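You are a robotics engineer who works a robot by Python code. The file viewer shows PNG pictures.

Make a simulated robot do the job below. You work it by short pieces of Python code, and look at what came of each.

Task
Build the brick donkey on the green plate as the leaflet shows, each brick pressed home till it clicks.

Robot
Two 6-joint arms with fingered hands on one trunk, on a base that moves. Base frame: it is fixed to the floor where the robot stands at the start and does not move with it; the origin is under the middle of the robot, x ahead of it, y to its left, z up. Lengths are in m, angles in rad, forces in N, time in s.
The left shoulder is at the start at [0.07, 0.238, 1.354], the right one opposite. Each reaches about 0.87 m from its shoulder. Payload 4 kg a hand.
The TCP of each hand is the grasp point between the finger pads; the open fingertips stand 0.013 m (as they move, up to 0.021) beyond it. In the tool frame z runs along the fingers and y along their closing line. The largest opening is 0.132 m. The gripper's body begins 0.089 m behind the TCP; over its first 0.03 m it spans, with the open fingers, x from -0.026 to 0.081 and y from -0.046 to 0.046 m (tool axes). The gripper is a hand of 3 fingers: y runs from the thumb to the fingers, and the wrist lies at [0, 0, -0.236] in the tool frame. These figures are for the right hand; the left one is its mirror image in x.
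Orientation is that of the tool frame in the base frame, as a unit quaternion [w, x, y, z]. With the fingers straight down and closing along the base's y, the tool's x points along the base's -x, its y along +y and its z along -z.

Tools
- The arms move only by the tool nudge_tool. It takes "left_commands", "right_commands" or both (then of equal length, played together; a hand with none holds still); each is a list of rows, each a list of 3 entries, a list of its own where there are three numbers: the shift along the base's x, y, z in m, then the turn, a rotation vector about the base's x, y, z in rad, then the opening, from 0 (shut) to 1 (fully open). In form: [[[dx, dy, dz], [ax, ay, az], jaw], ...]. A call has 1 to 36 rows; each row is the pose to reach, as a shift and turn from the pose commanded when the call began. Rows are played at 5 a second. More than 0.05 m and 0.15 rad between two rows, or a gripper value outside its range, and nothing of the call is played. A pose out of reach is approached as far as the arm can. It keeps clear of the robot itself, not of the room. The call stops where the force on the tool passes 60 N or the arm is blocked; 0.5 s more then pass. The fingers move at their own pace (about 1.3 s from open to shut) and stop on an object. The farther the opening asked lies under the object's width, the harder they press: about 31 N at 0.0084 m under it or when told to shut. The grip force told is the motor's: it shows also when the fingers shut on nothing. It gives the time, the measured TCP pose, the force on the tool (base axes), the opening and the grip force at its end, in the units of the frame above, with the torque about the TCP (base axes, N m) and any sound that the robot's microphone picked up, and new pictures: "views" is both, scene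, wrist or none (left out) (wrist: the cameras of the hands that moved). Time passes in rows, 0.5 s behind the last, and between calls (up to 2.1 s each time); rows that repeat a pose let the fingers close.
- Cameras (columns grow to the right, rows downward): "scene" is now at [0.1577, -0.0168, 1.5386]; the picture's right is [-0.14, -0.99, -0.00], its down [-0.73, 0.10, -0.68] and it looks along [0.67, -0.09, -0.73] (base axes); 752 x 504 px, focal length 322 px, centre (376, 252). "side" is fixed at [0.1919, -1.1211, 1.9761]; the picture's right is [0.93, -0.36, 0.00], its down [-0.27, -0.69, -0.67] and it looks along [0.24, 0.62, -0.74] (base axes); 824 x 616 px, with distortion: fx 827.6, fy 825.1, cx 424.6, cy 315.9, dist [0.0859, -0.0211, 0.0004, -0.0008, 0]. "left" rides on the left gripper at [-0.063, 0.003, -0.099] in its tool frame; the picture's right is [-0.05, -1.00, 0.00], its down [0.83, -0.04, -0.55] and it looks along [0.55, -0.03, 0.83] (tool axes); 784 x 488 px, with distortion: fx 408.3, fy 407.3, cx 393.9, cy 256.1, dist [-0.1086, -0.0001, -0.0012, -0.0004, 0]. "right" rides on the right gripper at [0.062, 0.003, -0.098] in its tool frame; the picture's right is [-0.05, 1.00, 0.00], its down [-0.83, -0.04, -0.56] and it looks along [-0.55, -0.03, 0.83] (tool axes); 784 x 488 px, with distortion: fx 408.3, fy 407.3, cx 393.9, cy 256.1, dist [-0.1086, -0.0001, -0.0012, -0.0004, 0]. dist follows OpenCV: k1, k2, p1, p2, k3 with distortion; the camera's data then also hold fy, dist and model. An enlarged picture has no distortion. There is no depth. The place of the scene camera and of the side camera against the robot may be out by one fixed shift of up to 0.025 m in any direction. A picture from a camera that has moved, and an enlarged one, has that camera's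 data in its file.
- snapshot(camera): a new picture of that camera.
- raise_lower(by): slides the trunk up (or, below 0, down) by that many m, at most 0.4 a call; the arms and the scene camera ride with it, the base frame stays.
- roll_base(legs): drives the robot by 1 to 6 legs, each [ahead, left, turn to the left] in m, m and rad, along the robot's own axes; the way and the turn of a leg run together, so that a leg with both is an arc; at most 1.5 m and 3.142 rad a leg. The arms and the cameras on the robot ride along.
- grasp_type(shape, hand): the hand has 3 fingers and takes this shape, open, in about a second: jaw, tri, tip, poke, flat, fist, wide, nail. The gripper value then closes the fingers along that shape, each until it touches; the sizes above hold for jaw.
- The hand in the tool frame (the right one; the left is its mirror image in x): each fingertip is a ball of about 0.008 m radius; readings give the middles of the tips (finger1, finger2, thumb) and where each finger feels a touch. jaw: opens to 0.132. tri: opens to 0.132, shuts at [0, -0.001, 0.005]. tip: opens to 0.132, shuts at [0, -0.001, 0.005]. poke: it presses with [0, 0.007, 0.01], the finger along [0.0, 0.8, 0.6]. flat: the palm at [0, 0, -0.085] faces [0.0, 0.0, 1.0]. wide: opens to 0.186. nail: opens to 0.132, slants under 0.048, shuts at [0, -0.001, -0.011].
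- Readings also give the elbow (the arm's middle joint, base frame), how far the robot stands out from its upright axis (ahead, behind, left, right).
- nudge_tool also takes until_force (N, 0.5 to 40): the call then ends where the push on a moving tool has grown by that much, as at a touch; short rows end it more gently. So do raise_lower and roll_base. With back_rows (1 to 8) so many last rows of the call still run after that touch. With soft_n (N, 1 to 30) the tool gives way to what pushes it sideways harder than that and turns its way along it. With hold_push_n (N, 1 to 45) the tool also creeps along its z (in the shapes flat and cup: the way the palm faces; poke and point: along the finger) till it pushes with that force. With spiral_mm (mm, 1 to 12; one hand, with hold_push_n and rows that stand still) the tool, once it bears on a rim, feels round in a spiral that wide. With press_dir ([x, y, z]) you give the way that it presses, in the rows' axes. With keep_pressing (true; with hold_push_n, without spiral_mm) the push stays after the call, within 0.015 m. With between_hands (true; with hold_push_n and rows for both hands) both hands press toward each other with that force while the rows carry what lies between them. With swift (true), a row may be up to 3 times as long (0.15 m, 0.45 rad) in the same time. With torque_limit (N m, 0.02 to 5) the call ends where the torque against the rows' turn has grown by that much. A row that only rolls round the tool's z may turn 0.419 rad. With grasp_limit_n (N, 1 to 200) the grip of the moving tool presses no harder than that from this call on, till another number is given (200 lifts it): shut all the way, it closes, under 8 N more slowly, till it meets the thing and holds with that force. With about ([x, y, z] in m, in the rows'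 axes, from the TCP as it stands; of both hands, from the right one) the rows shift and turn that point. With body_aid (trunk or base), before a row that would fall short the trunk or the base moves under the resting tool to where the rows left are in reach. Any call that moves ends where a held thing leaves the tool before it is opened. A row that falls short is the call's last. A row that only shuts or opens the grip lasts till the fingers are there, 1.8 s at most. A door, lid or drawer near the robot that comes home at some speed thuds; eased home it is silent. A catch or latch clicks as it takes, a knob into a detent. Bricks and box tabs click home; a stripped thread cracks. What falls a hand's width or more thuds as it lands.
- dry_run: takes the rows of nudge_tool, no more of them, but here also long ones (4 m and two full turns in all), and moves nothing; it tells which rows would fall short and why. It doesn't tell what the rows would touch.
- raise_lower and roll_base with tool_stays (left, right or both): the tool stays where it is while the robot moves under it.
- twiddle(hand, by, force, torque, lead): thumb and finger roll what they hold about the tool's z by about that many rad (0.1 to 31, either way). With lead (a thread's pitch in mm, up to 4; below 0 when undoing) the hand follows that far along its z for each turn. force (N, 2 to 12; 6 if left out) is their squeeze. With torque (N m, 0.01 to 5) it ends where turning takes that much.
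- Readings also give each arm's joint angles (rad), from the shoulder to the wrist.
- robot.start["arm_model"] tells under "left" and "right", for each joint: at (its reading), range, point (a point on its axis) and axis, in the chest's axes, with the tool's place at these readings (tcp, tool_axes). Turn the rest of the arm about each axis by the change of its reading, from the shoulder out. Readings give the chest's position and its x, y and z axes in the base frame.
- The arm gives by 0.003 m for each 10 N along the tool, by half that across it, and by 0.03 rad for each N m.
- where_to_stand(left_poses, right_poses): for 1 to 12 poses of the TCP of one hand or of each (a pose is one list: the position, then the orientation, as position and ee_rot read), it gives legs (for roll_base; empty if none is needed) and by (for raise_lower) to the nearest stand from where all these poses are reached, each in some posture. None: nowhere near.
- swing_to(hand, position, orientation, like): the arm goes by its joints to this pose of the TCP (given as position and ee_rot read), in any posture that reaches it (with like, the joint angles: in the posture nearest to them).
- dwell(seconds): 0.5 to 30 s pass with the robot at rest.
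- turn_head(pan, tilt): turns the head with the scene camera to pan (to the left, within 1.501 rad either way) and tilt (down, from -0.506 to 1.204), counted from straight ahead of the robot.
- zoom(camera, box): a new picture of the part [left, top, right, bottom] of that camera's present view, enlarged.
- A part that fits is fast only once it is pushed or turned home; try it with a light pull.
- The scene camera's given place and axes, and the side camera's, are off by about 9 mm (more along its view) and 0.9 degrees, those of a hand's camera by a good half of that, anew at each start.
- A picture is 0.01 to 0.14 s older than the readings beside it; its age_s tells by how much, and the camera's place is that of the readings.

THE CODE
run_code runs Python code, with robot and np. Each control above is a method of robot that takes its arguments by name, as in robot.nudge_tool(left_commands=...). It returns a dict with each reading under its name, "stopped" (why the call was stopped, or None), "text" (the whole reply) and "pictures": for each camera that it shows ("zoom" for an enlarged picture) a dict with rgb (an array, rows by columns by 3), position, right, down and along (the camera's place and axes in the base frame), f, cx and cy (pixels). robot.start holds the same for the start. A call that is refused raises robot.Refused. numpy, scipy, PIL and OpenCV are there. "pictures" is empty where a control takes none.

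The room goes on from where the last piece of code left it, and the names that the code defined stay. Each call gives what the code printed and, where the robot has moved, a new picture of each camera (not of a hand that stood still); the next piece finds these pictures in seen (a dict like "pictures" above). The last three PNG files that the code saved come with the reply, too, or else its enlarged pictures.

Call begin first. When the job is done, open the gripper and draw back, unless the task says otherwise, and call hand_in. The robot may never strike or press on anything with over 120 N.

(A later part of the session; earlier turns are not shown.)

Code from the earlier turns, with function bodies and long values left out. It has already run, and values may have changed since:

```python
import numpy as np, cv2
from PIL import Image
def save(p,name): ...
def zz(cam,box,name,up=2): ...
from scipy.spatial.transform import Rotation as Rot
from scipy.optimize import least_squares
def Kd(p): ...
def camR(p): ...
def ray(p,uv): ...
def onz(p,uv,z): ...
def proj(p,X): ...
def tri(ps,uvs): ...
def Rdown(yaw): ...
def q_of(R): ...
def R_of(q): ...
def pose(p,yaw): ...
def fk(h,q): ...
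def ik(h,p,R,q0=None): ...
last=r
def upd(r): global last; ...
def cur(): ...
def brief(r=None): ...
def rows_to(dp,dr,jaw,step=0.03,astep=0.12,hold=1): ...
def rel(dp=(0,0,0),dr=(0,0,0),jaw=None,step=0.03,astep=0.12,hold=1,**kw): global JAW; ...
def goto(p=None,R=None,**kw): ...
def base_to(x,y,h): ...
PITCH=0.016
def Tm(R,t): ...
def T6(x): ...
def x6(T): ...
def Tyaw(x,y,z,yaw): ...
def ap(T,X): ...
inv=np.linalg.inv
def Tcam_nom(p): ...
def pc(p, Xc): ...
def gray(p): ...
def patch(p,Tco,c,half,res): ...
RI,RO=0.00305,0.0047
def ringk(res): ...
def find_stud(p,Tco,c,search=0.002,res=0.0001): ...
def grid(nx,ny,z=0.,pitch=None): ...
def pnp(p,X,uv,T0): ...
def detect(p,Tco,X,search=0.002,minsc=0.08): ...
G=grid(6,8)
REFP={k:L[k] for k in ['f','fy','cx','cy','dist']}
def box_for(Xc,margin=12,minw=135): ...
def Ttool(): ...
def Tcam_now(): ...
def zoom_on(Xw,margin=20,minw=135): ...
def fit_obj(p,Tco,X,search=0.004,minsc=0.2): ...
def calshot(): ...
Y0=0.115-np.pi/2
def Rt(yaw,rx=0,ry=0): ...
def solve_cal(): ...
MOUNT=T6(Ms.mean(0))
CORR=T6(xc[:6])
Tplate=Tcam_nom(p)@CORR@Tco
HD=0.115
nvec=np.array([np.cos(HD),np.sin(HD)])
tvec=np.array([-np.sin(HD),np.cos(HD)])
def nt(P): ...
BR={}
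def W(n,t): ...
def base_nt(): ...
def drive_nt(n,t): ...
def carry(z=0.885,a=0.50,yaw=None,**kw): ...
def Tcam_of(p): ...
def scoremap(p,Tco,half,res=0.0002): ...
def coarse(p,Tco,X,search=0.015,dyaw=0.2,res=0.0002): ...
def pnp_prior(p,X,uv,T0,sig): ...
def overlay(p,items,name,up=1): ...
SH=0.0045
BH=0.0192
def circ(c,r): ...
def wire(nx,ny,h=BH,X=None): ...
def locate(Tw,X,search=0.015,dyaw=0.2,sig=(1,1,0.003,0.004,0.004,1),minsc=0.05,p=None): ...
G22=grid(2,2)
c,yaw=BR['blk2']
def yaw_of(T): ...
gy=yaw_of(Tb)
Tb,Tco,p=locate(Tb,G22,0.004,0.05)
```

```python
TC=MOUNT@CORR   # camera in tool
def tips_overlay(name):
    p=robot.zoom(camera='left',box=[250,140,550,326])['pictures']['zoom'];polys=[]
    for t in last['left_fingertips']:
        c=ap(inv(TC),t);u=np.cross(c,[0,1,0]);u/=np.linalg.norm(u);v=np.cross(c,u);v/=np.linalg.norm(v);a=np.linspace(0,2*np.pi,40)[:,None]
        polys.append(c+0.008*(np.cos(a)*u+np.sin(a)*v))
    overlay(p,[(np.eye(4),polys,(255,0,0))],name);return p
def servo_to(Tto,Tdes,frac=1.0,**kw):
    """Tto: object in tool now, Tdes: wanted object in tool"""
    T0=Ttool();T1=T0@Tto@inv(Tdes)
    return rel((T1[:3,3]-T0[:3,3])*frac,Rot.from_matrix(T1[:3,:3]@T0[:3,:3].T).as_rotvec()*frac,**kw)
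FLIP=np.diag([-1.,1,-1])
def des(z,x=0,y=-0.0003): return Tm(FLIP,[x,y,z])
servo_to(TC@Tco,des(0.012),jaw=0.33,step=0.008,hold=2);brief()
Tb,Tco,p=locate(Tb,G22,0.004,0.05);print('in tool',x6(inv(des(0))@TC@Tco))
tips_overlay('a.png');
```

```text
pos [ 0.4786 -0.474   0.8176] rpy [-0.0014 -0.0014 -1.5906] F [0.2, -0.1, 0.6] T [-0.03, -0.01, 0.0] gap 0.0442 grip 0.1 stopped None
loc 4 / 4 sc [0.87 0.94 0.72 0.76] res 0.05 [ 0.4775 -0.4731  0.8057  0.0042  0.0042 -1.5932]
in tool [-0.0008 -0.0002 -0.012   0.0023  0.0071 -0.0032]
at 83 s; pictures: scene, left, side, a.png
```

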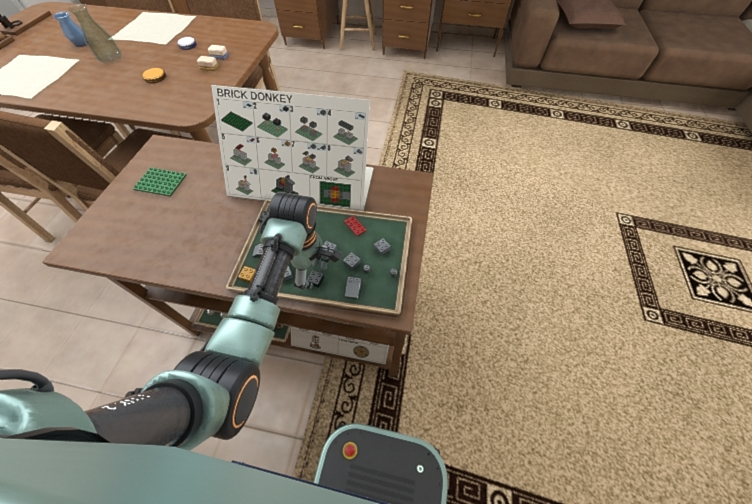

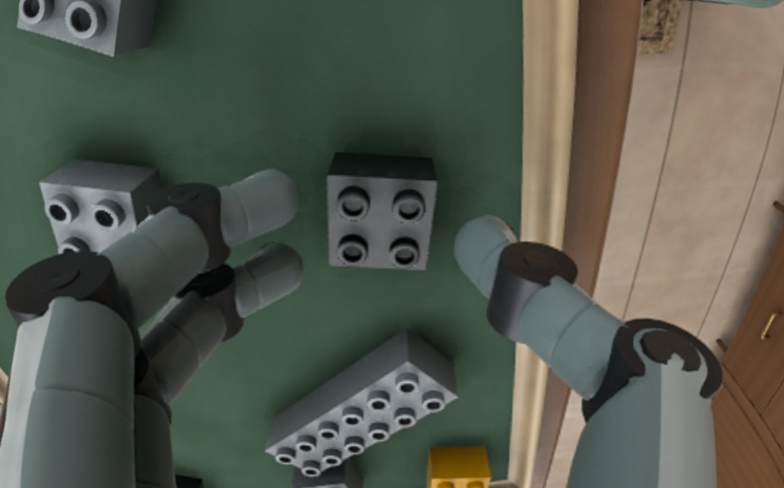

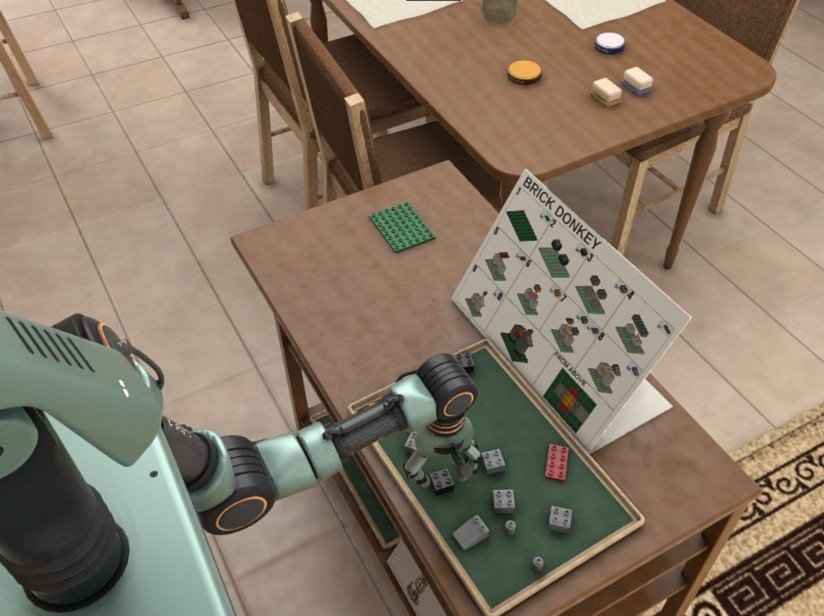

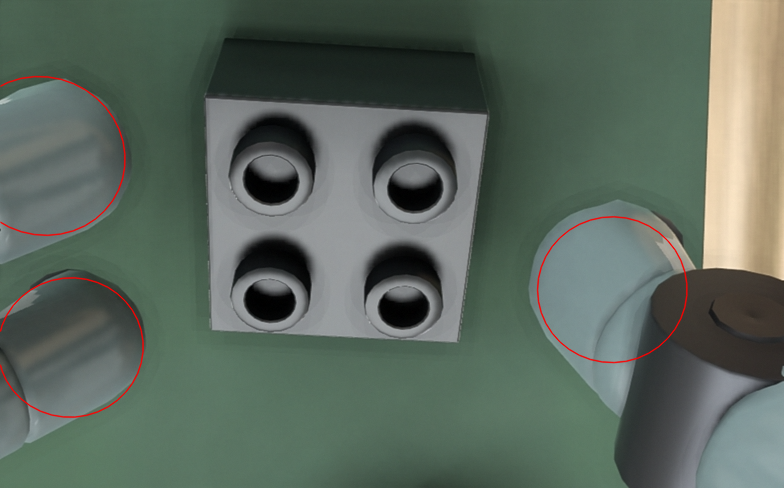

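```python
servo_to(TC@Tco,des(-0.0052),step=0.006,hold=2);brief()
Tb,Tco,p=locate(Tb,G22,0.003,0.05);print('in tool',x6(inv(des(0))@TC@Tco))
r=rel(jaw=0.15,hold=5,grasp_limit_n=200);print(r['text'][:700])
def held(Tto,X,search=0.003,dyaw=0.06,sig=(1,1,1,0.1,0.1,1),name=None,w=None,minsc=0.1):
    Tco=inv(TC)@Tto;e=np.abs(X[:,:2]).max(0)+0.011
    p=robot.zoom(camera='left',box=box_for(ap(Tco,[[sx*e[0],sy*e[1],z] for sx in(-1,1) for sy in(-1,1) for z in(0,-0.024)]),4))['pictures']['zoom']
    Tco,sc0=coarse(p,Tco,X,search,dyaw)
    for s in [0.0015,0.0008,0.0005]:
        idx,uv,sc=detect(p,Tco,X,s,minsc);Tco,res=pnp_prior(p,X[idx],uv,Tco,sig)
    print('held',len(idx),'/',len(X),sc.round(2),'res',res.std().round(2),x6(inv(des(0,0,0))@TC@Tco))
    if name: overlay(p,[(Tco,w,(255,0,0))],name)
    return TC@Tco,p
Th,p=held(TC@Tco,G22)
rel([0,0,0.03],step=0.008);brief()
Th,p=held(Th,G22,name='a.png',w=wire(2,2))
```

```text
pos [ 0.4774 -0.4739  0.8009] rpy [ 0.0055  0.0114 -1.5934] F [-1.0, 0.2, 0.1] T [-0.01, 0.03, 0.0] gap 0.0438 grip 0.0 stopped None
loc 4 / 4 sc [0.94 1.02 0.74 0.78] res 0.03 [ 0.4785 -0.4737  0.8072  0.0065  0.0057 -1.5942]
in tool [ 0.0002  0.0001  0.0054 -0.0051 -0.003  -0.0026]
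t: 85.6
left_position: [0.4774, -0.474, 0.8009]
left_ee_rot: [-0.002, 0.715, 0.699, 0.006]
left_wrist_force: [-0.7, 0.3, 0.0]
left_mean force: [-0.05, 0.15, -0.18]
left_ft_torque: [0.0, 0.0, -0.01]
left_finger_gap: 0.0286
left_grip_force: 30.8
left_shape: jaw
left_fingertips: [[-0.0122, 0.0212, 0.0048], [0.0114, 0.0222, 0.0048], [-0.0004, -0.0208, 0.0032]]
left_touch: [[-0.0108, 0.016, 0.005], [0.012, 0.0172, 0.0036], [0.0007, -0.015, 0.003]]
left_joint angles: [0.23, 0.044, 0.0, 1.381, 0.03, -1.613, -0.15]
left_elbow: [0.1677, -0.5217, 1.0511]
right_position: [0.3995, -1.5534, 0.9853]
right_ee_rot: [0.001, -0.061, 0.998, -0.002]
right_wrist_force: [0.2, 0.3, 0.6]
right_mean force: [-0.06, -
held 4 / 4 [0.97 1.04 0.73 0.77] res 0.01 [ 0.0001  0.0011  0.0067 -0.0334  0.0005 -0.0057]
pos [ 0.4767 -0.4723  0.8307] rpy [ 0.0055  0.0114 -1.5934] F [0.5, -0.6, 0.5] T [-0.03, -0.02, 0.02] gap 0.0286 grip 31.4 stopped None
held 4 / 4 [0.97 1.01 0.72 0.75] res 0.03 [ 0.0001  0.0011  0.0067 -0.0338  0.0012 -0.0056]
at 87 s; pictures: scene, left, side, a.png
```

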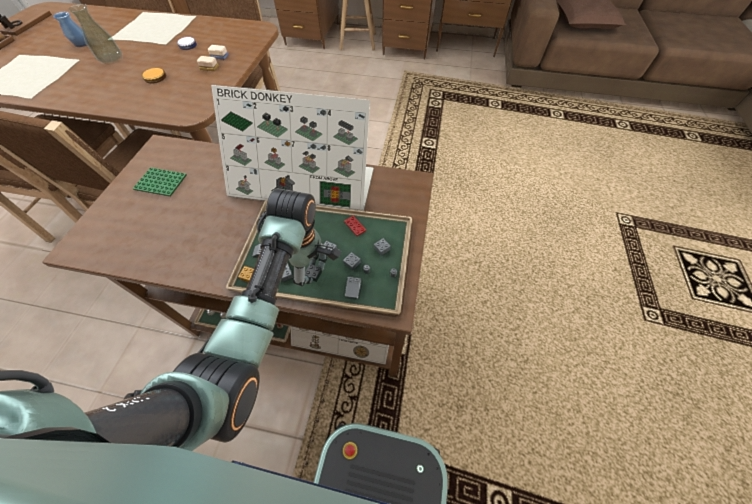

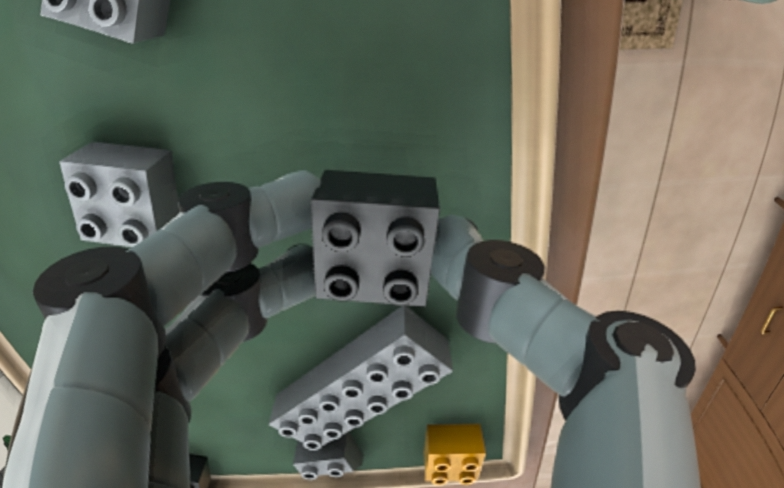

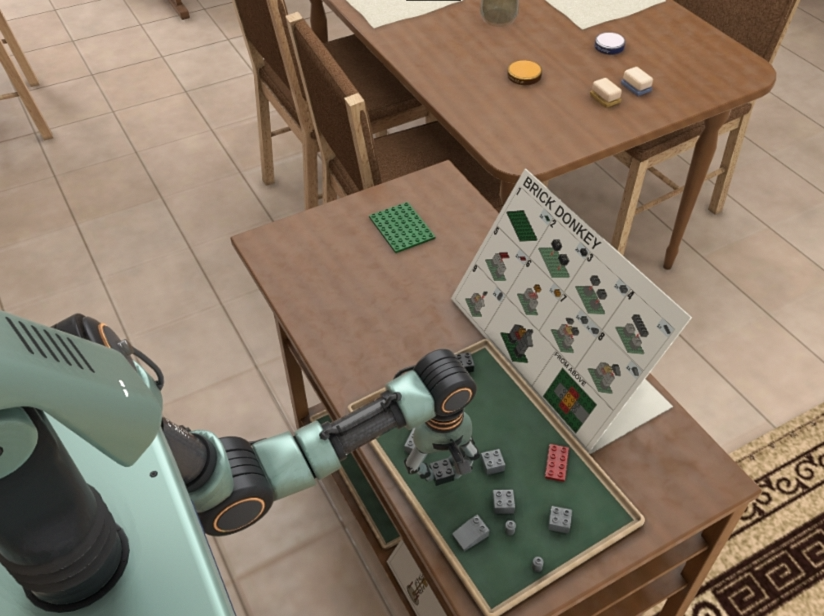

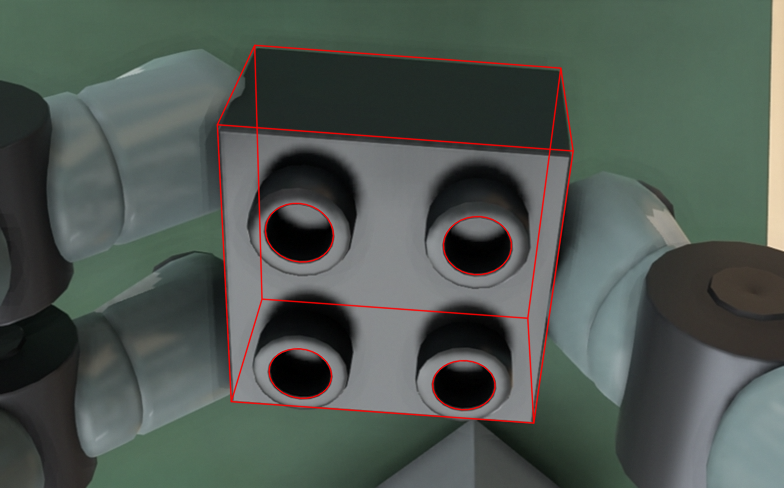

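```python
BUILD=[]
def part(nx,ny,h=BH,X=None,off=(0,0)): return dict(nx=nx,ny=ny,h=h,X=grid(nx,ny) if X is None else np.array(X,float))
def lohi(b,studs=False): return np.array([-b['nx']*PITCH/2,-b['ny']*PITCH/2,-SH-b['h']]),np.array([b['nx']*PITCH/2,b['ny']*PITCH/2,0 if studs else -SH])
def all_studs():
    X=np.vstack([G]+[ap(b['T'],b['X']) for b in BUILD]);k=np.ones(len(X),bool)
    for b in BUILD:
        lo,hi=lohi(b);Y=ap(inv(b['T']),X);k&=~np.all((Y>lo)&(Y<hi),axis=1)
    return X[k]
def blocked(o,X,T,b,studs=False):
    lo,hi=lohi(b,studs);Ti=inv(T);o=ap(Ti,o);out=np.zeros(len(X),bool)
    for d in [(0,0),(.0045,0),(-.0045,0),(0,.0045),(0,-.0045)]:
        Y=ap(Ti,X+[d[0],d[1],0]);v=Y-o;t1=(lo-o)/v;t2=(hi-o)/v
        a=np.minimum(t1,t2).max(1);c=np.maximum(t1,t2).min(1);out|=(a<c)&(a<0.995)
    return out
def visible(Tco,heldinfo=None):
    X=all_studs();o=inv(Tco)[:3,3];k=np.ones(len(X),bool)
    for b in BUILD: k&=~blocked(o,X,b['T'],b)
    if heldinfo is not None: k&=~blocked(o,X,inv(Tco)@inv(TC)@heldinfo[0],heldinfo[1],True)
    Xc=ap(Tco,X);uv=pc(REFP,Xc);k&=(Xc[:,2]>0.03)&(uv[:,1]>12)&(uv[:,1]<476)&(np.abs(Xc[:,1]/Xc[:,2])<0.8)
    return X[k]
def plate_wire():
    w=wire(6,8,0.0064)
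    for b in BUILD: w+=[ap(b['T'],P) for P in b.get('w',None) or wire(b['nx'],b['ny'],b['h'],b['X'])]
    return w
def robust_fit(p,Tco,X,search=0.004,minsc=0.22):
    idx,uv,sc=detect(p,Tco,X,search,minsc)
    # start from the median shift
    Ti=inv(Tco);K,d=Kd(p);v=np.c_[(uv-K[:2,2])/np.diag(K)[:2],np.ones(len(uv))]@Ti[:3,:3].T;o=Ti[:3,3]
    P=o+v*((X[idx,2]-o[2])/v[:,2])[:,None];m=np.median(P-X[idx],0);k=np.linalg.norm(P-X[idx]-m,axis=1)<0.0015
    Tco=Tco@Tyaw(m[0],m[1],0,0);Tco,res=pnp_prior(p,X[idx[k]],uv[k],Tco,(1,1,0.003,0.02,0.02,0.05))
    for s in [0.001,0.0006]:
        idx,uv,sc=detect(p,Tco,X,s,minsc);Tco,res=pnp(p,X[idx],uv,Tco)
        e=np.linalg.norm(res,axis=1);k=e<max(0.3,3*np.median(e));Tco,res=pnp(p,X[idx[k]],uv[k],Tco)
    return Tco,X[idx[k]],res
def see_plate(heldinfo=None,search=0.004,name=None,wide=False,quiet=False):
    global Tplate
    Tco=inv(Tcam_now())@Tplate;X=visible(Tco,heldinfo)
    p=robot.zoom(camera='left',box=box_for(ap(Tco,X),60 if wide else 25))['pictures']['zoom']
    if wide:
        X0=X[np.abs(X[:,2])<1e-3];Tco,s0=coarse(p,Tco,X0,0.035,0.06,0.0003);X=visible(Tco,heldinfo)
    Tco,Xu,res=robust_fit(p,Tco,X,search)
    Tnew=Tcam_of(p)@Tco
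    if not quiet: print('plate',len(Xu),'/',len(X),'res',res.std().round(2),x6(Tnew))
    Tplate=Tnew
    if name:
        it=[(Tco,plate_wire()[:1]+[circ(c,RI) for c in Xu],(255,0,0))]
        if heldinfo is not None: it.append((inv(TC)@heldinfo[0],wire(heldinfo[1]['nx'],heldinfo[1]['ny'],heldinfo[1]['h'],heldinfo[1]['X']),(0,255,255)))
        overlay(p,it,name)
    return TC@Tco,p
def to_plate_stand():
    pn,pt=nt(Tplate[:3,3]);return drive_nt(min(0.068,pn-0.56),pt-0.26)
carry();r=to_plate_stand();brief()
goto(Tplate[:3,3]+np.r_[W(0,-0.01),0.09],Rdown(Y0));brief()
B22=part(2,2)
Th,p=held(Th,G22)
Ttp,p=see_plate((Th,B22),name='a.png',wide=True)
```

```text
base nt [ 0.0762 -0.1916] odo [0.0971, -0.1837, 0.13] chest [0.0977, -0.1816, 1.3553] [0.9914, 0.1307, -0.002] None
pos [0.5523 0.1454 0.8827] rpy [-0.0015 -0.0013 -1.4435] F [0.2, -0.1, -0.4] T [0.01, 0.0, -0.02] gap 0.0283 grip 31.2 stopped None
pos [0.6326 0.1318 0.8818] rpy [-0.0042  0.0017 -1.452 ] F [-0.5, -0.7, 0.3] T [0.02, 0.01, -0.06] gap 0.0283 grip 31.4 stopped None
held 4 / 4 [0.87 0.92 0.72 0.72] res 0.01 [ 0.0001  0.001   0.0067 -0.0316 -0.0061 -0.0054]
plate 26 / 30 res 0.08 [ 0.6346  0.1403  0.7888 -0.0039  0.0028  0.1238]
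at 94 s; pictures: scene, right, left, side, a.png
```

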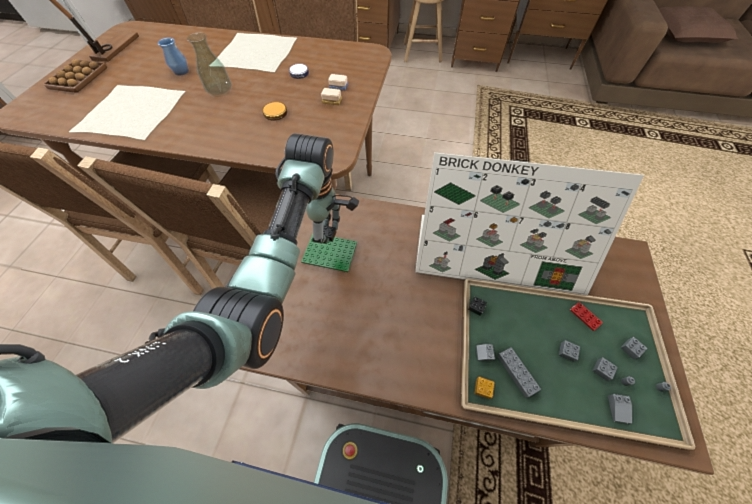

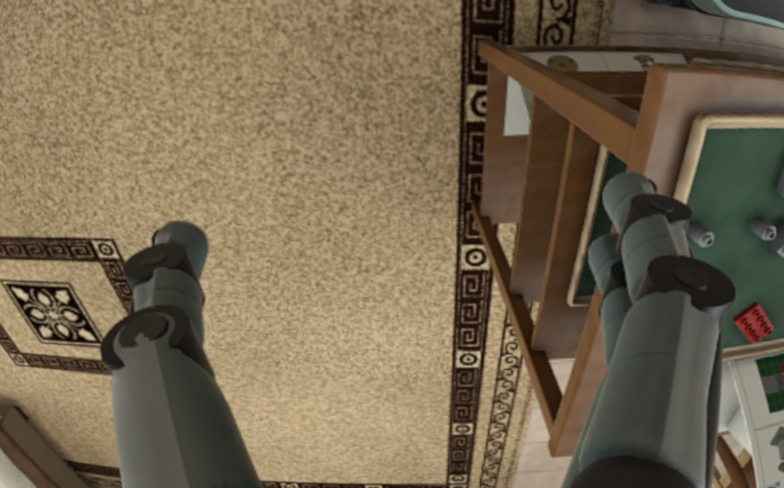

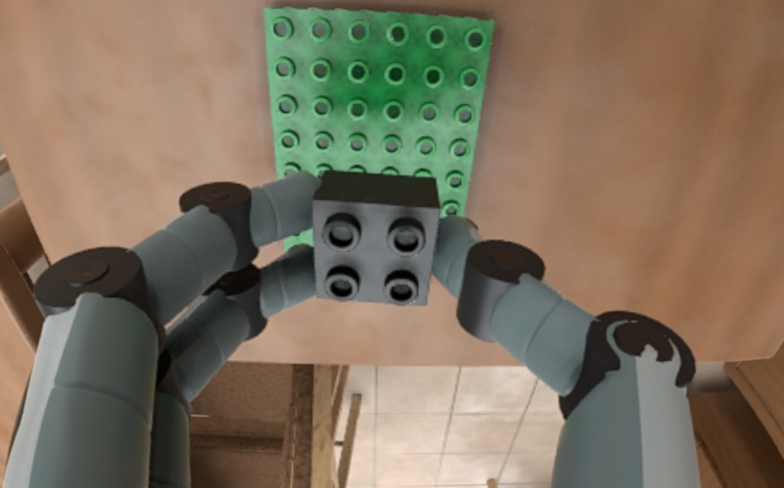

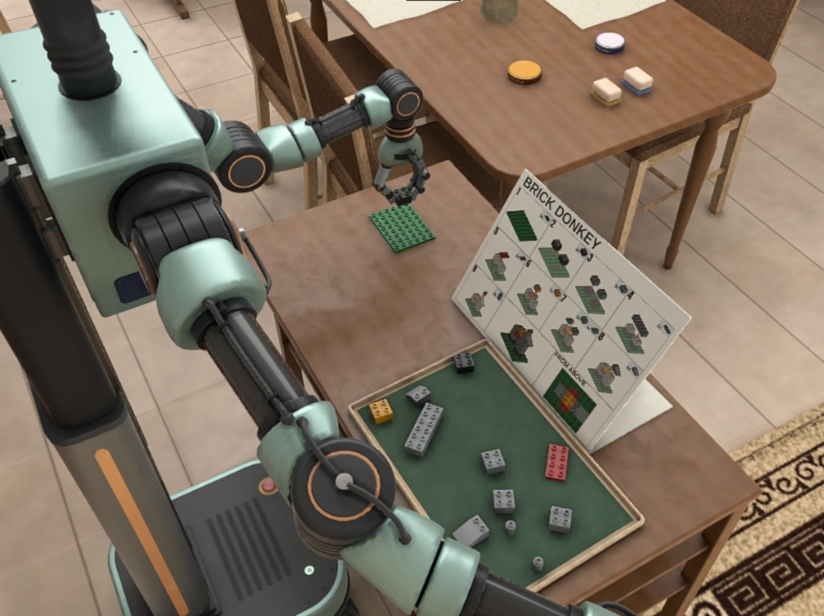

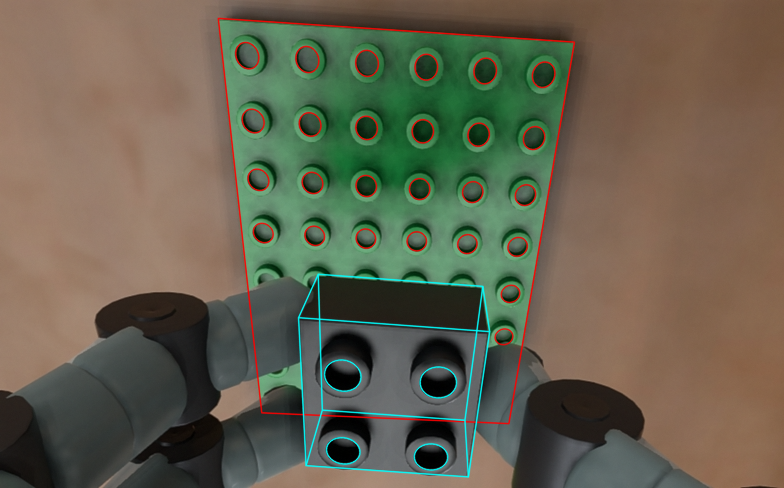

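```python
def err(Ttp,Th,Tt,b):
    Bt=Tyaw(0,0,-SH-b['h'],0)
    E=inv(Tt@Bt)@inv(Ttp)@Th@Bt;return x6(E)
def show_e(e): print('  err mm',(e[:3]*1000).round(2),'mrad',(e[3:]*1000).round(1))
def move_over(Ttp,Th,Tt,dz,frac=1.0,**kw):
    Tdes=Th@inv(Tyaw(0,0,dz,0)@Tt)   # wanted plate in tool
    return servo_to(Ttp,Tdes,frac,**kw)
def align(Tt,b,dz,n=4,tol=(0.00025,0.008),name='a.png',remeasure=True):
    global Th,Ttp
    for i in range(n+1):
        if remeasure and i==0: Th,_=held(Th,b['X'])
        Ttp,p=see_plate((Th,b),name=name,quiet=True);e=err(Ttp,Th,Tt,b);show_e(e)
        if (np.abs(e[:2]).max()<tol[0] and abs(e[2]-dz)<0.001 and np.abs(e[3:]).max()<tol[1]) or i==n: break
        move_over(Ttp,Th,Tt,dz,1.0 if i<1 else 0.8,step=0.006,hold=2)
    return e
Tt=Tyaw(0,0.032,BH,-np.pi/2)
move_over(Ttp,Th,Tt,0.02,step=0.015,hold=2);brief()
e=align(Tt,B22,0.007);brief()
```

```text
pos [0.6311 0.1737 0.82  ] rpy [ 0.0301  0.0052 -1.4447] F [-0.5, -0.1, 0.4] T [0.01, -0.04, -0.03] gap 0.0283 grip 31.1 stopped None
held 4 / 4 [0.88 0.92 0.72 0.73] res 0.01 [ 0.0001  0.001   0.0066 -0.0313 -0.0055 -0.0053]
  err mm [-1.16  0.71 19.08] mrad [-1.4 -2.  -0.7]
  err mm [ 0.77 -0.35  7.23] mrad [-0.7 -2.7 -1.3]
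  err mm [ 0.44 -0.02  6.06] mrad [-2.2 -2.7 -1. ]
  err mm [0.26 0.47 7.47] mrad [ 5.5  2.  -1. ]
  err mm [0.26 0.52 7.38] mrad [ 5.3 -0.1 -1.1]
pos [0.6312 0.1722 0.8097] rpy [ 0.0359  0.0076 -1.4434] F [0.1, 0.1, 0.2] T [0.0, -0.01, -0.01] gap 0.0283 grip 31.0 stopped None
at 99 s; pictures: scene, left, side, a.png
```

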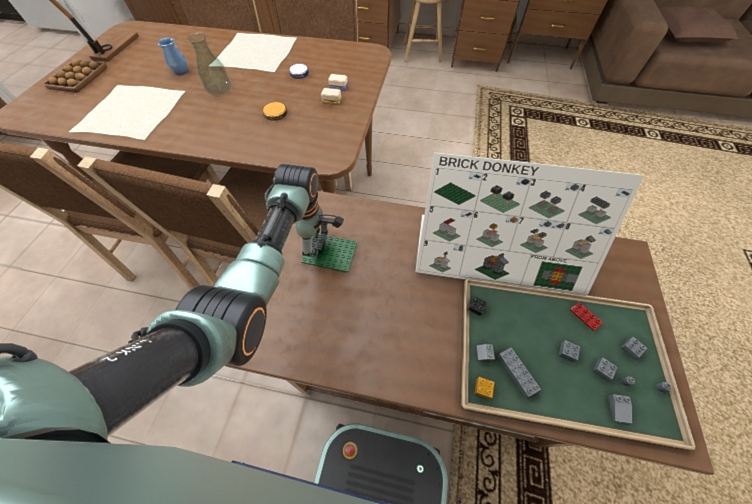

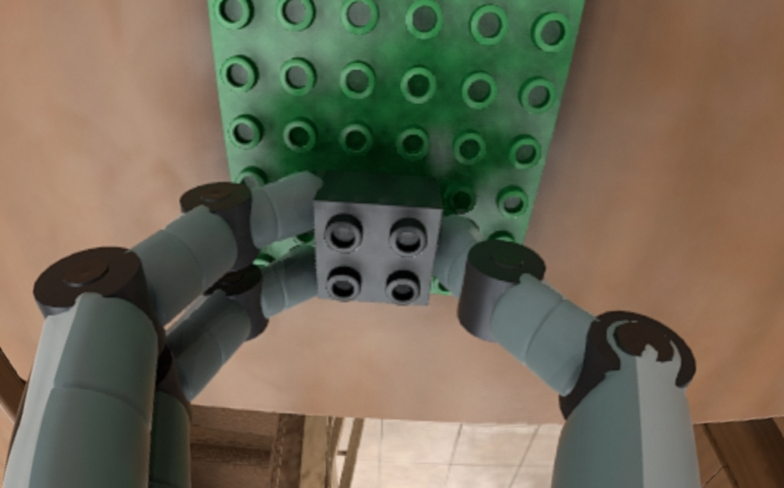

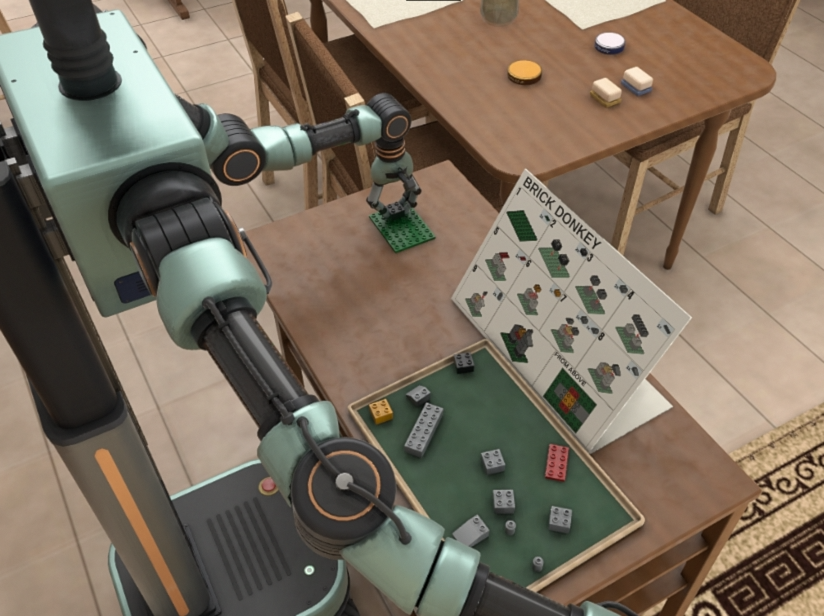

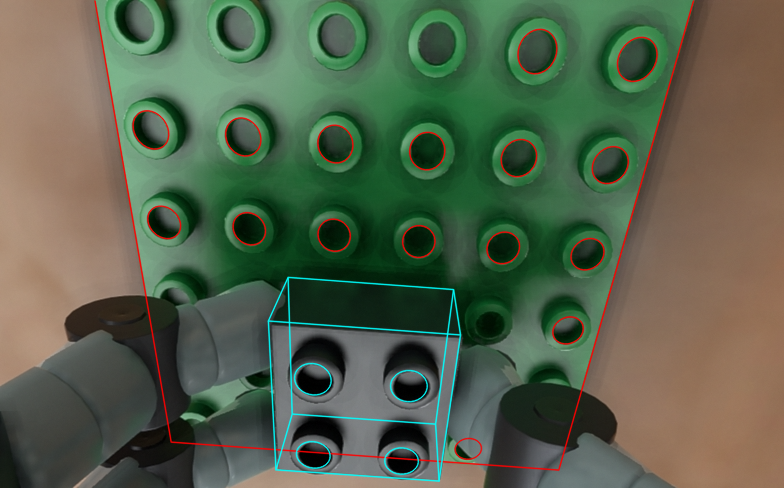

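```python
def meas(Tt,b,name=None,hq=True):
    global Th,Ttp
    Th,_=held(Th,b['X']) if not b.get('fit') else b['fit'](Th)
    Ttp,p=see_plate((Th,b),name=name,quiet=True);e=err(Ttp,Th,Tt,b);show_e(e);return e
def heard(r):
    ls=[l for l in r['text'].split('\n') if not any(l.startswith(k) for k in ['right_','left_position','left_ee','left_joint','left_elbow','trunk','robot x','stands','chest','head pan','left_shape','left_fingertips','left joints','left_ft','t:'])]
    print('  ',' | '.join(ls))
e=meas(Tt,B22)
Rw=(Tplate@Tt)[:3,:3]
d=Rw@np.r_[-e[:2]*0.8,-0.0045]
r=rel(d,step=0.001,hold=2,until_force=4);heard(r);brief()
e=meas(Tt,B22,'a.png')
```

```text
held 4 / 4 [0.9  0.95 0.75 0.76] res 0.02 [-0.      0.0005  0.0067 -0.0221 -0.0168 -0.0063]
  err mm [0.42 0.26 7.52] mrad [14.5 -9.3 -2.2]
   left_wrist_force: [0.3, -0.3, 2.4] | left_mean force: [-0.63, -0.07, 2.82] | left_finger_gap: 0.0283 | left_grip_force: 31.0 | left_touch: [[-0.0117, 0.0162, 0.0036], [0.0116, 0.016, 0.0045], [-0.0001, -0.0161, 0.0034]]
pos [0.631  0.1726 0.8059] rpy [ 0.0331  0.0078 -1.4447] F [0.3, -0.3, 2.4] T [-0.02, 0.0, -0.04] gap 0.0283 grip 31.0 stopped None
held 4 / 4 [0.89 0.95 0.74 0.76] res 0.03 [-0.      0.0005  0.0067 -0.0217 -0.0199 -0.0051]
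  err mm [-0.07 -0.05  3.89] mrad [ 13.  -12.3  -3.4]
at 100 s; pictures: scene, left, side, a.png
```

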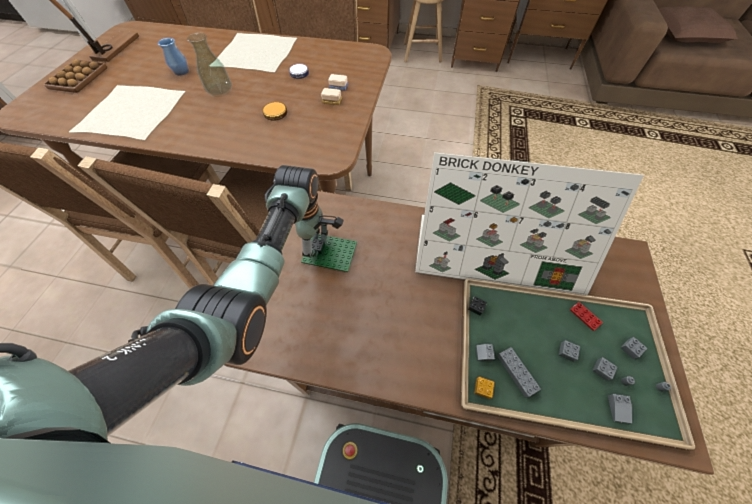

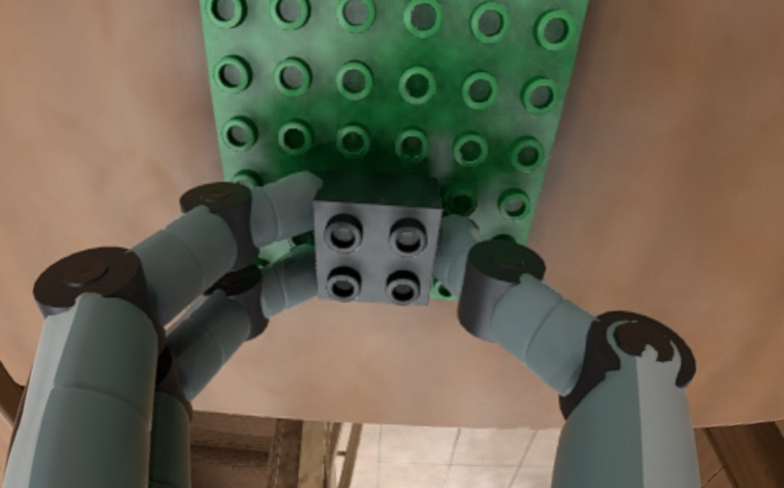

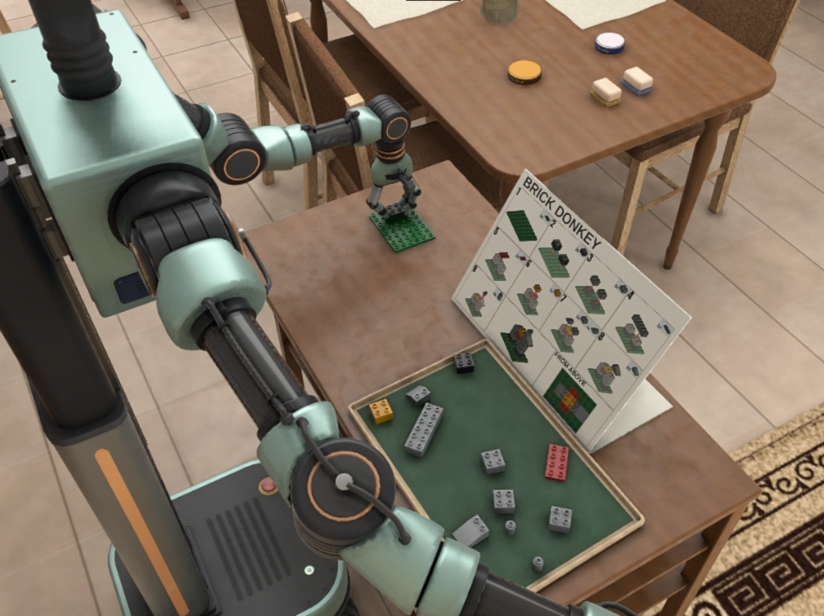

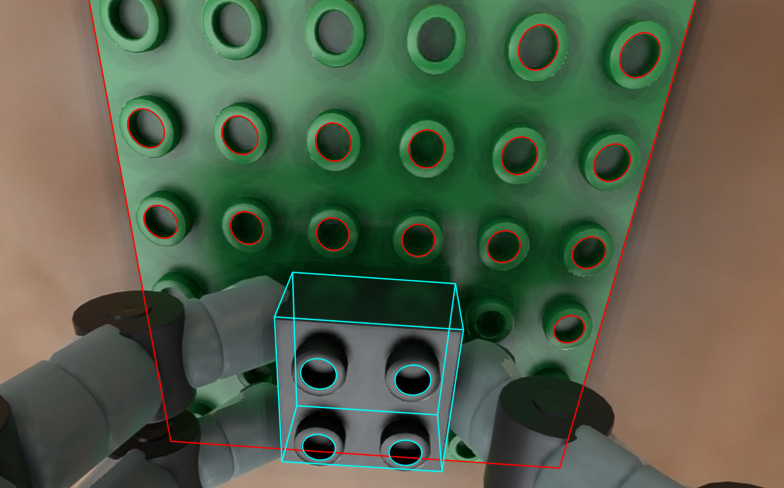

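```python
for i in range(4):
    r=rel([0,0,-0.002],step=0.001,hold=2);heard(r)
    e=meas(Tt,B22,'a.png')
    if e[2]<0.0003 or r['left_wrist_force'][2]>25: break
```

```text
left_wrist_force: [-2.8, -0.6, 6.7] | left_mean force: [-1.92, -0.78, 6.34] | left_finger_gap: 0.0287 | left_grip_force: 30.8 | left_touch: [[-0.0111, 0.0161, 0.0046], [0.0122, 0.0167, 0.0045], [-0.0004, -0.0174, 0.0061]]
held 4 / 4 [0.89 0.96 0.75 0.77] res 0.02 [-0.      0.0004  0.0068 -0.0228 -0.0187 -0.0042]
  err mm [-0.1  -0.02  3.72] mrad [  7.7 -11.7  -1.9]
   left_wrist_force: [-3.5, -1.6, 8.9] | left_mean force: [-2.72, -0.35, 8.03] | left_finger_gap: 0.0287 | left_grip_force: 31.6 | left_touch: [[-0.0104, 0.0158, 0.0041], [0.012, 0.0159, 0.0037], [0.0003, -0.0164, 0.0055]]
held 4 / 4 [0.88 0.95 0.74 0.76] res 0.04 [ 0.      0.0003  0.0068 -0.0237 -0.0189 -0.0039]
  err mm [-0.09 -0.03  3.74] mrad [  5.4 -10.6  -1.5]
   left_wrist_force: [-2.8, 0.0, 13.7] | left_mean force: [-3.65, -0.18, 13.52] | left_finger_gap: 0.0287 | left_grip_force: 31.1 | left_touch: [[-0.0107, 0.0162, 0.0036], [0.0117, 0.0159, 0.004], [-0.0009, -0.0183, 0.0059]]
held 4 / 4 [0.88 0.95 0.74 0.76] res 0.02 [-0.      0.0003  0.0069 -0.0227 -0.0187 -0.0041]
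  err mm [-0.12 -0.    3.72] mrad [ 6.4 -9.3 -1.8]
   left_wrist_force: [-4.4, -0.2, 16.7] | left_mean force: [-4.07, 0.06, 16.2] | left_finger_gap: 0.0286 | left_grip_force: 31.1 | left_touch: [[-0.0115, 0.0163, 0.0046], [0.0119, 0.0156, 0.0034], [-0.001, -0.0174, 0.0068]]
held 4 / 4 [0.89 0.96 0.74 0.76] res 0.01 [-0.      0.0003  0.0069 -0.0252 -0.018  -0.0039]
  err mm [-0.12 -0.02  3.6 ] mrad [ 1.6 -9.8 -1.4]
at 104 s; pictures: scene, side, a.png
```

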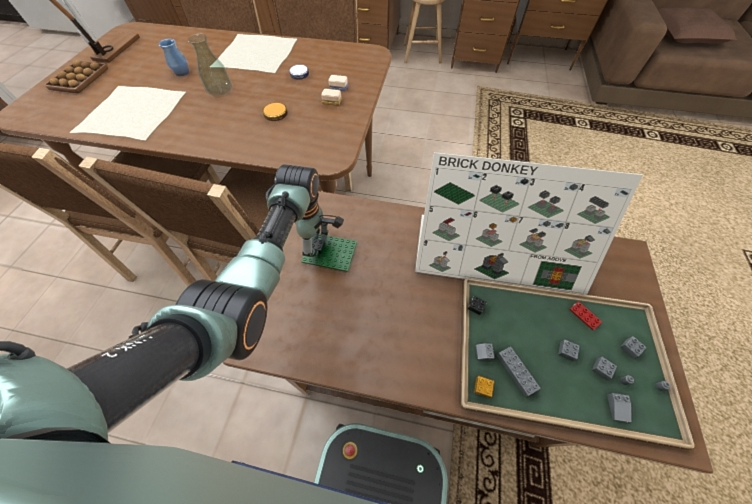

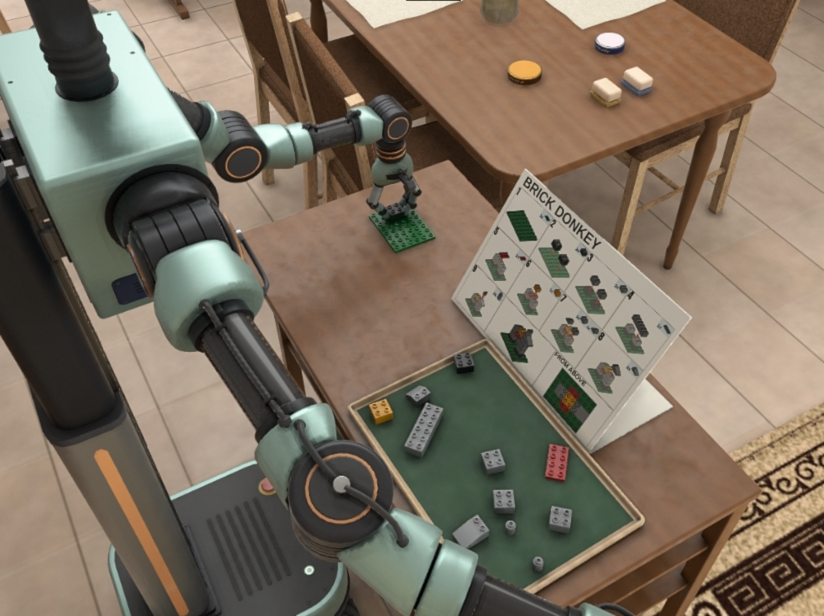

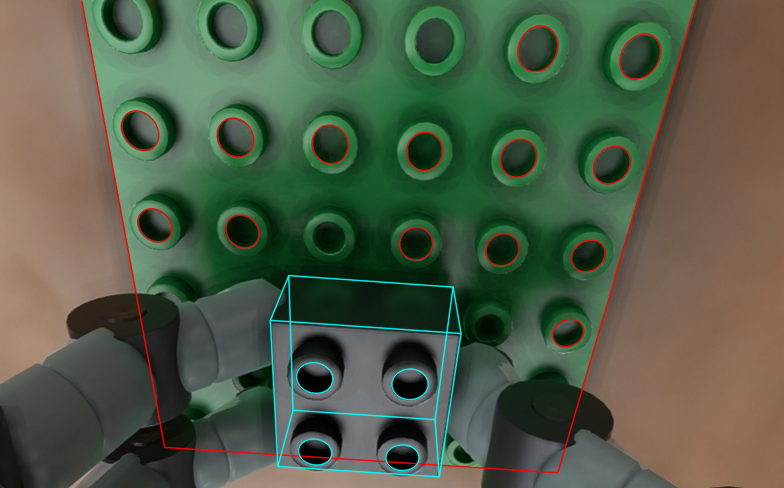

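```python
def mf(r): return np.array(r.get('left_mean force',r['left_wrist_force']),float)
for i in range(6):
    F=mf(last);lat=np.clip(F[:2]*0.00015,-0.0007,0.0007)
    r=rel([lat[0],lat[1],-0.002],step=0.001,hold=2);heard(r)
    e=meas(Tt,B22,'a.png')
    if e[2]<0.0004 or mf(r)[2]>32: break
```

```text
left_wrist_force: [-4.7, 0.0, 19.5] | left_mean force: [-4.53, 0.06, 19.25] | left_finger_gap: 0.0286 | left_grip_force: 30.9 | left_touch: [[-0.0108, 0.0157, 0.0051], [0.0115, 0.0159, 0.0042], [-0.0007, -0.0185, 0.0061]]
held 4 / 4 [0.89 0.94 0.74 0.75] res 0.02 [ 0.      0.0009  0.0069 -0.0348 -0.0107 -0.0021]
  err mm [-0.25 -0.05  3.37] mrad [-7.3 -3.4 -0.3]
   left_wrist_force: [-4.6, 0.4, 22.3] | left_mean force: [-4.23, 0.34, 22.24] | left_finger_gap: 0.0287 | left_grip_force: 31.1 | left_touch: [[-0.0115, 0.0165, 0.0053], [0.0118, 0.0173, 0.0037], [-0.0006, -0.0176, 0.0077]]
held 4 / 4 [0.89 0.95 0.74 0.75] res 0.03 [ 0.      0.0012  0.007  -0.0377 -0.0119 -0.002 ]
  err mm [-0.21 -0.1   3.36] mrad [-8.4 -4.1 -0.1]
   left_wrist_force: [-4.1, -1.0, 26.0] | left_mean force: [-4.14, -1.15, 25.28] | left_finger_gap: 0.0289 | left_grip_force: 31.2 | left_touch: [[-0.0109, 0.0175, 0.0051], [0.0123, 0.0169, 0.0036], [-0.0008, -0.0175, 0.0073]]
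held 4 / 4 [0.9  0.96 0.74 0.76] res 0.03 [ 0.      0.0014  0.0071 -0.0403 -0.0119 -0.0024]
  err mm [-0.21 -0.11  3.28] mrad [-10.1  -4.7  -0.4]
   left_wrist_force: [-3.3, 0.1, 28.8] | left_mean force: [-3.72, -0.11, 28.69] | left_finger_gap: 0.0291 | left_grip_force: 31.8 | left_touch: [[-0.011, 0.0169, 0.0051], [0.0118, 0.0167, 0.0042], [-0.0009, -0.0175, 0.0072]]
held 4 / 4 [0.89 0.93 0.74 0.74] res 0.04 [-0.      0.0016  0.0072 -0.0436 -0.0102 -0.0028]
  err mm [-0.29 -0.12  3.26] mrad [-11.9  -3.   -0.5]
   left_wrist_force: [-3.3, -0.8, 29.9] | left_mean force: [-3.68, -0.31, 30.33] | left_finger_gap: 0.0292 | left_grip_force: 30.8 | left_touch: [[-0.0105, 0.0171, 0.0044], [0.0112, 0.0174, 0.0038], [0.0, -0.0188, 0.007]]
held 4 / 4 [0.9  0.95 0.74 0.76] res 0.01 [ 0.      0.0017  0.0072 -0.0444 -0.0127 -0.0029]
  err mm [-0.21 -0.11  3.19] mrad [-12.6  -6.1  -0.6]
   left_wrist_force: [-4.0, -0.6, 32.9] | left_mean force: [-3.59, 0.31, 33.79] | left_finger_gap: 0.0299 | left_grip_force: 30.7 | left_touch: [[-0.0113, 0.017, 0.0061], [0.0117, 0.0175, 0.0036], [-0.0007, -0.0176, 0.006]]
held 4 / 4 [0.88 0.93 0.74 0.75] res 0.04 [-0.      0.0019  0.0073 -0.0474 -0.0114 -0.0033]
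  err mm [-0.29 -0.13  3.21] mrad [-13.1  -4.1  -0.8]
at 111 s; pictures: scene, side, a.png
```

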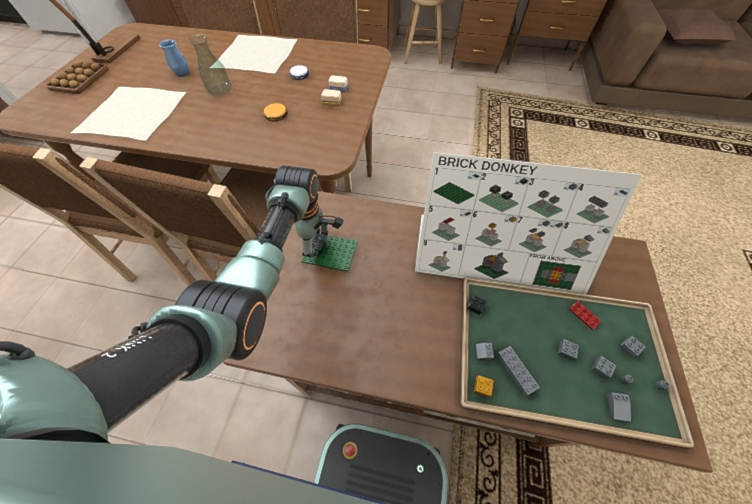

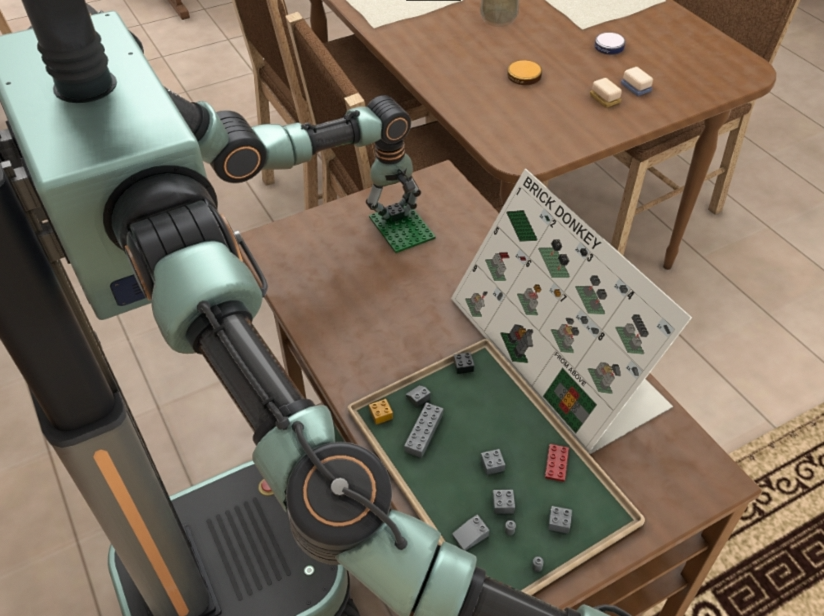

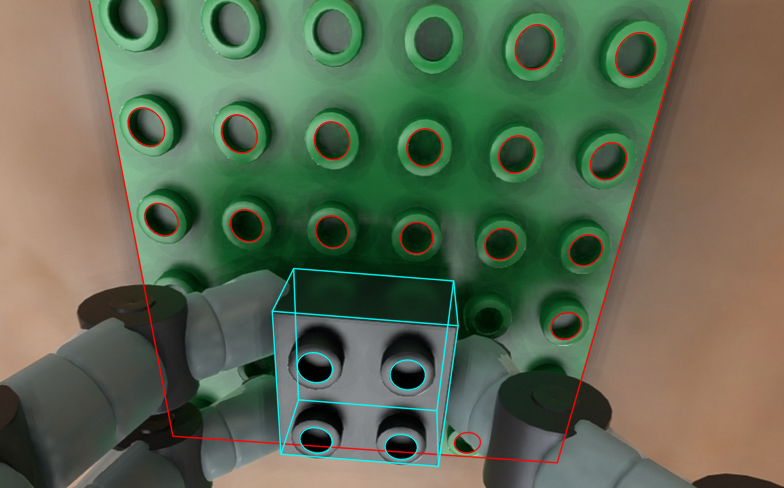

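```python
print(last['text'])
zz('side',[365,185,435,237],'a.png',1)
zz('scene',[290,215,360,275],'b.png',1)
zz('left',[400,160,535,300],'c.png',1)
```

```text
t: 110.6
left_position: [0.6305, 0.1715, 0.8033]
left_ee_rot: [0.007, 0.66, 0.751, 0.016]
left_wrist_force: [-4.0, -0.6, 32.9]
left_mean force: [-3.59, 0.31, 33.79]
left_ft_torque: [-0.11, 0.5, -0.02]
left_finger_gap: 0.0299
left_grip_force: 30.7
left_shape: jaw
left_fingertips: [[-0.0122, 0.0216, 0.0051], [0.012, 0.022, 0.0051], [0.0004, -0.0194, 0.0022]]
left_touch: [[-0.0113, 0.017, 0.0061], [0.0117, 0.0175, 0.0036], [-0.0007, -0.0176, 0.006]]
left_joint angles: [0.543, 0.082, 0.0, 0.935, 0.066, -1.449, -0.052]
left_elbow: [0.3166, 0.1155, 1.0953]
right_position: [0.4744, -0.9438, 0.9813]
right_ee_rot: [-0.001, -0.066, 0.998, 0.004]
right_wrist_force: [-0.6, 0.3, 0.3]
right_mean force: [0.32, 0.15, -0.2]
right_ft_torque: [-0.01, 0.03, -0.01]
right_finger_gap: 0.1318
right_grip_force: 0.0
right_shape: jaw
right_fingertips: [[0.0126, 0.0738, 0.0047], [-0.0119, 0.0737, 0.0055], [0.0, -0.0751, 0.0047]]
right_joint angles: [0.021, 1.33, 0.0, 0.688, -1.742, 1.407, 0.703]
right_elbow: [0.2662, -0.7134, 1.2807]
left joints allow a turn about the tool's z of: [2.967, -2.967]
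trunk travel left (down, up): [-0.8, 0.14]
robot x, y, heading: [0.0972, -0.1837, 0.13]
stands out: [0.637, 0.25, 0.317, 0.892]
chest position: [0.0926, -0.1858, 1.3538]
chest axes: [[0.9914, 0.1306, 0.0025], [-0.1306, 0.9914, 0.0034], [-0.002, -0.0037, 1.0]]
head pan, tilt: [0.201, 1.0]
11.79 times; it has an f, cx and cy of its own
8.40 times; it has an f, cx and cy of its own
3.42 times; it has an f, cx and cy of its own
at 111 s; pictures: a.png, b.png, c.png
```

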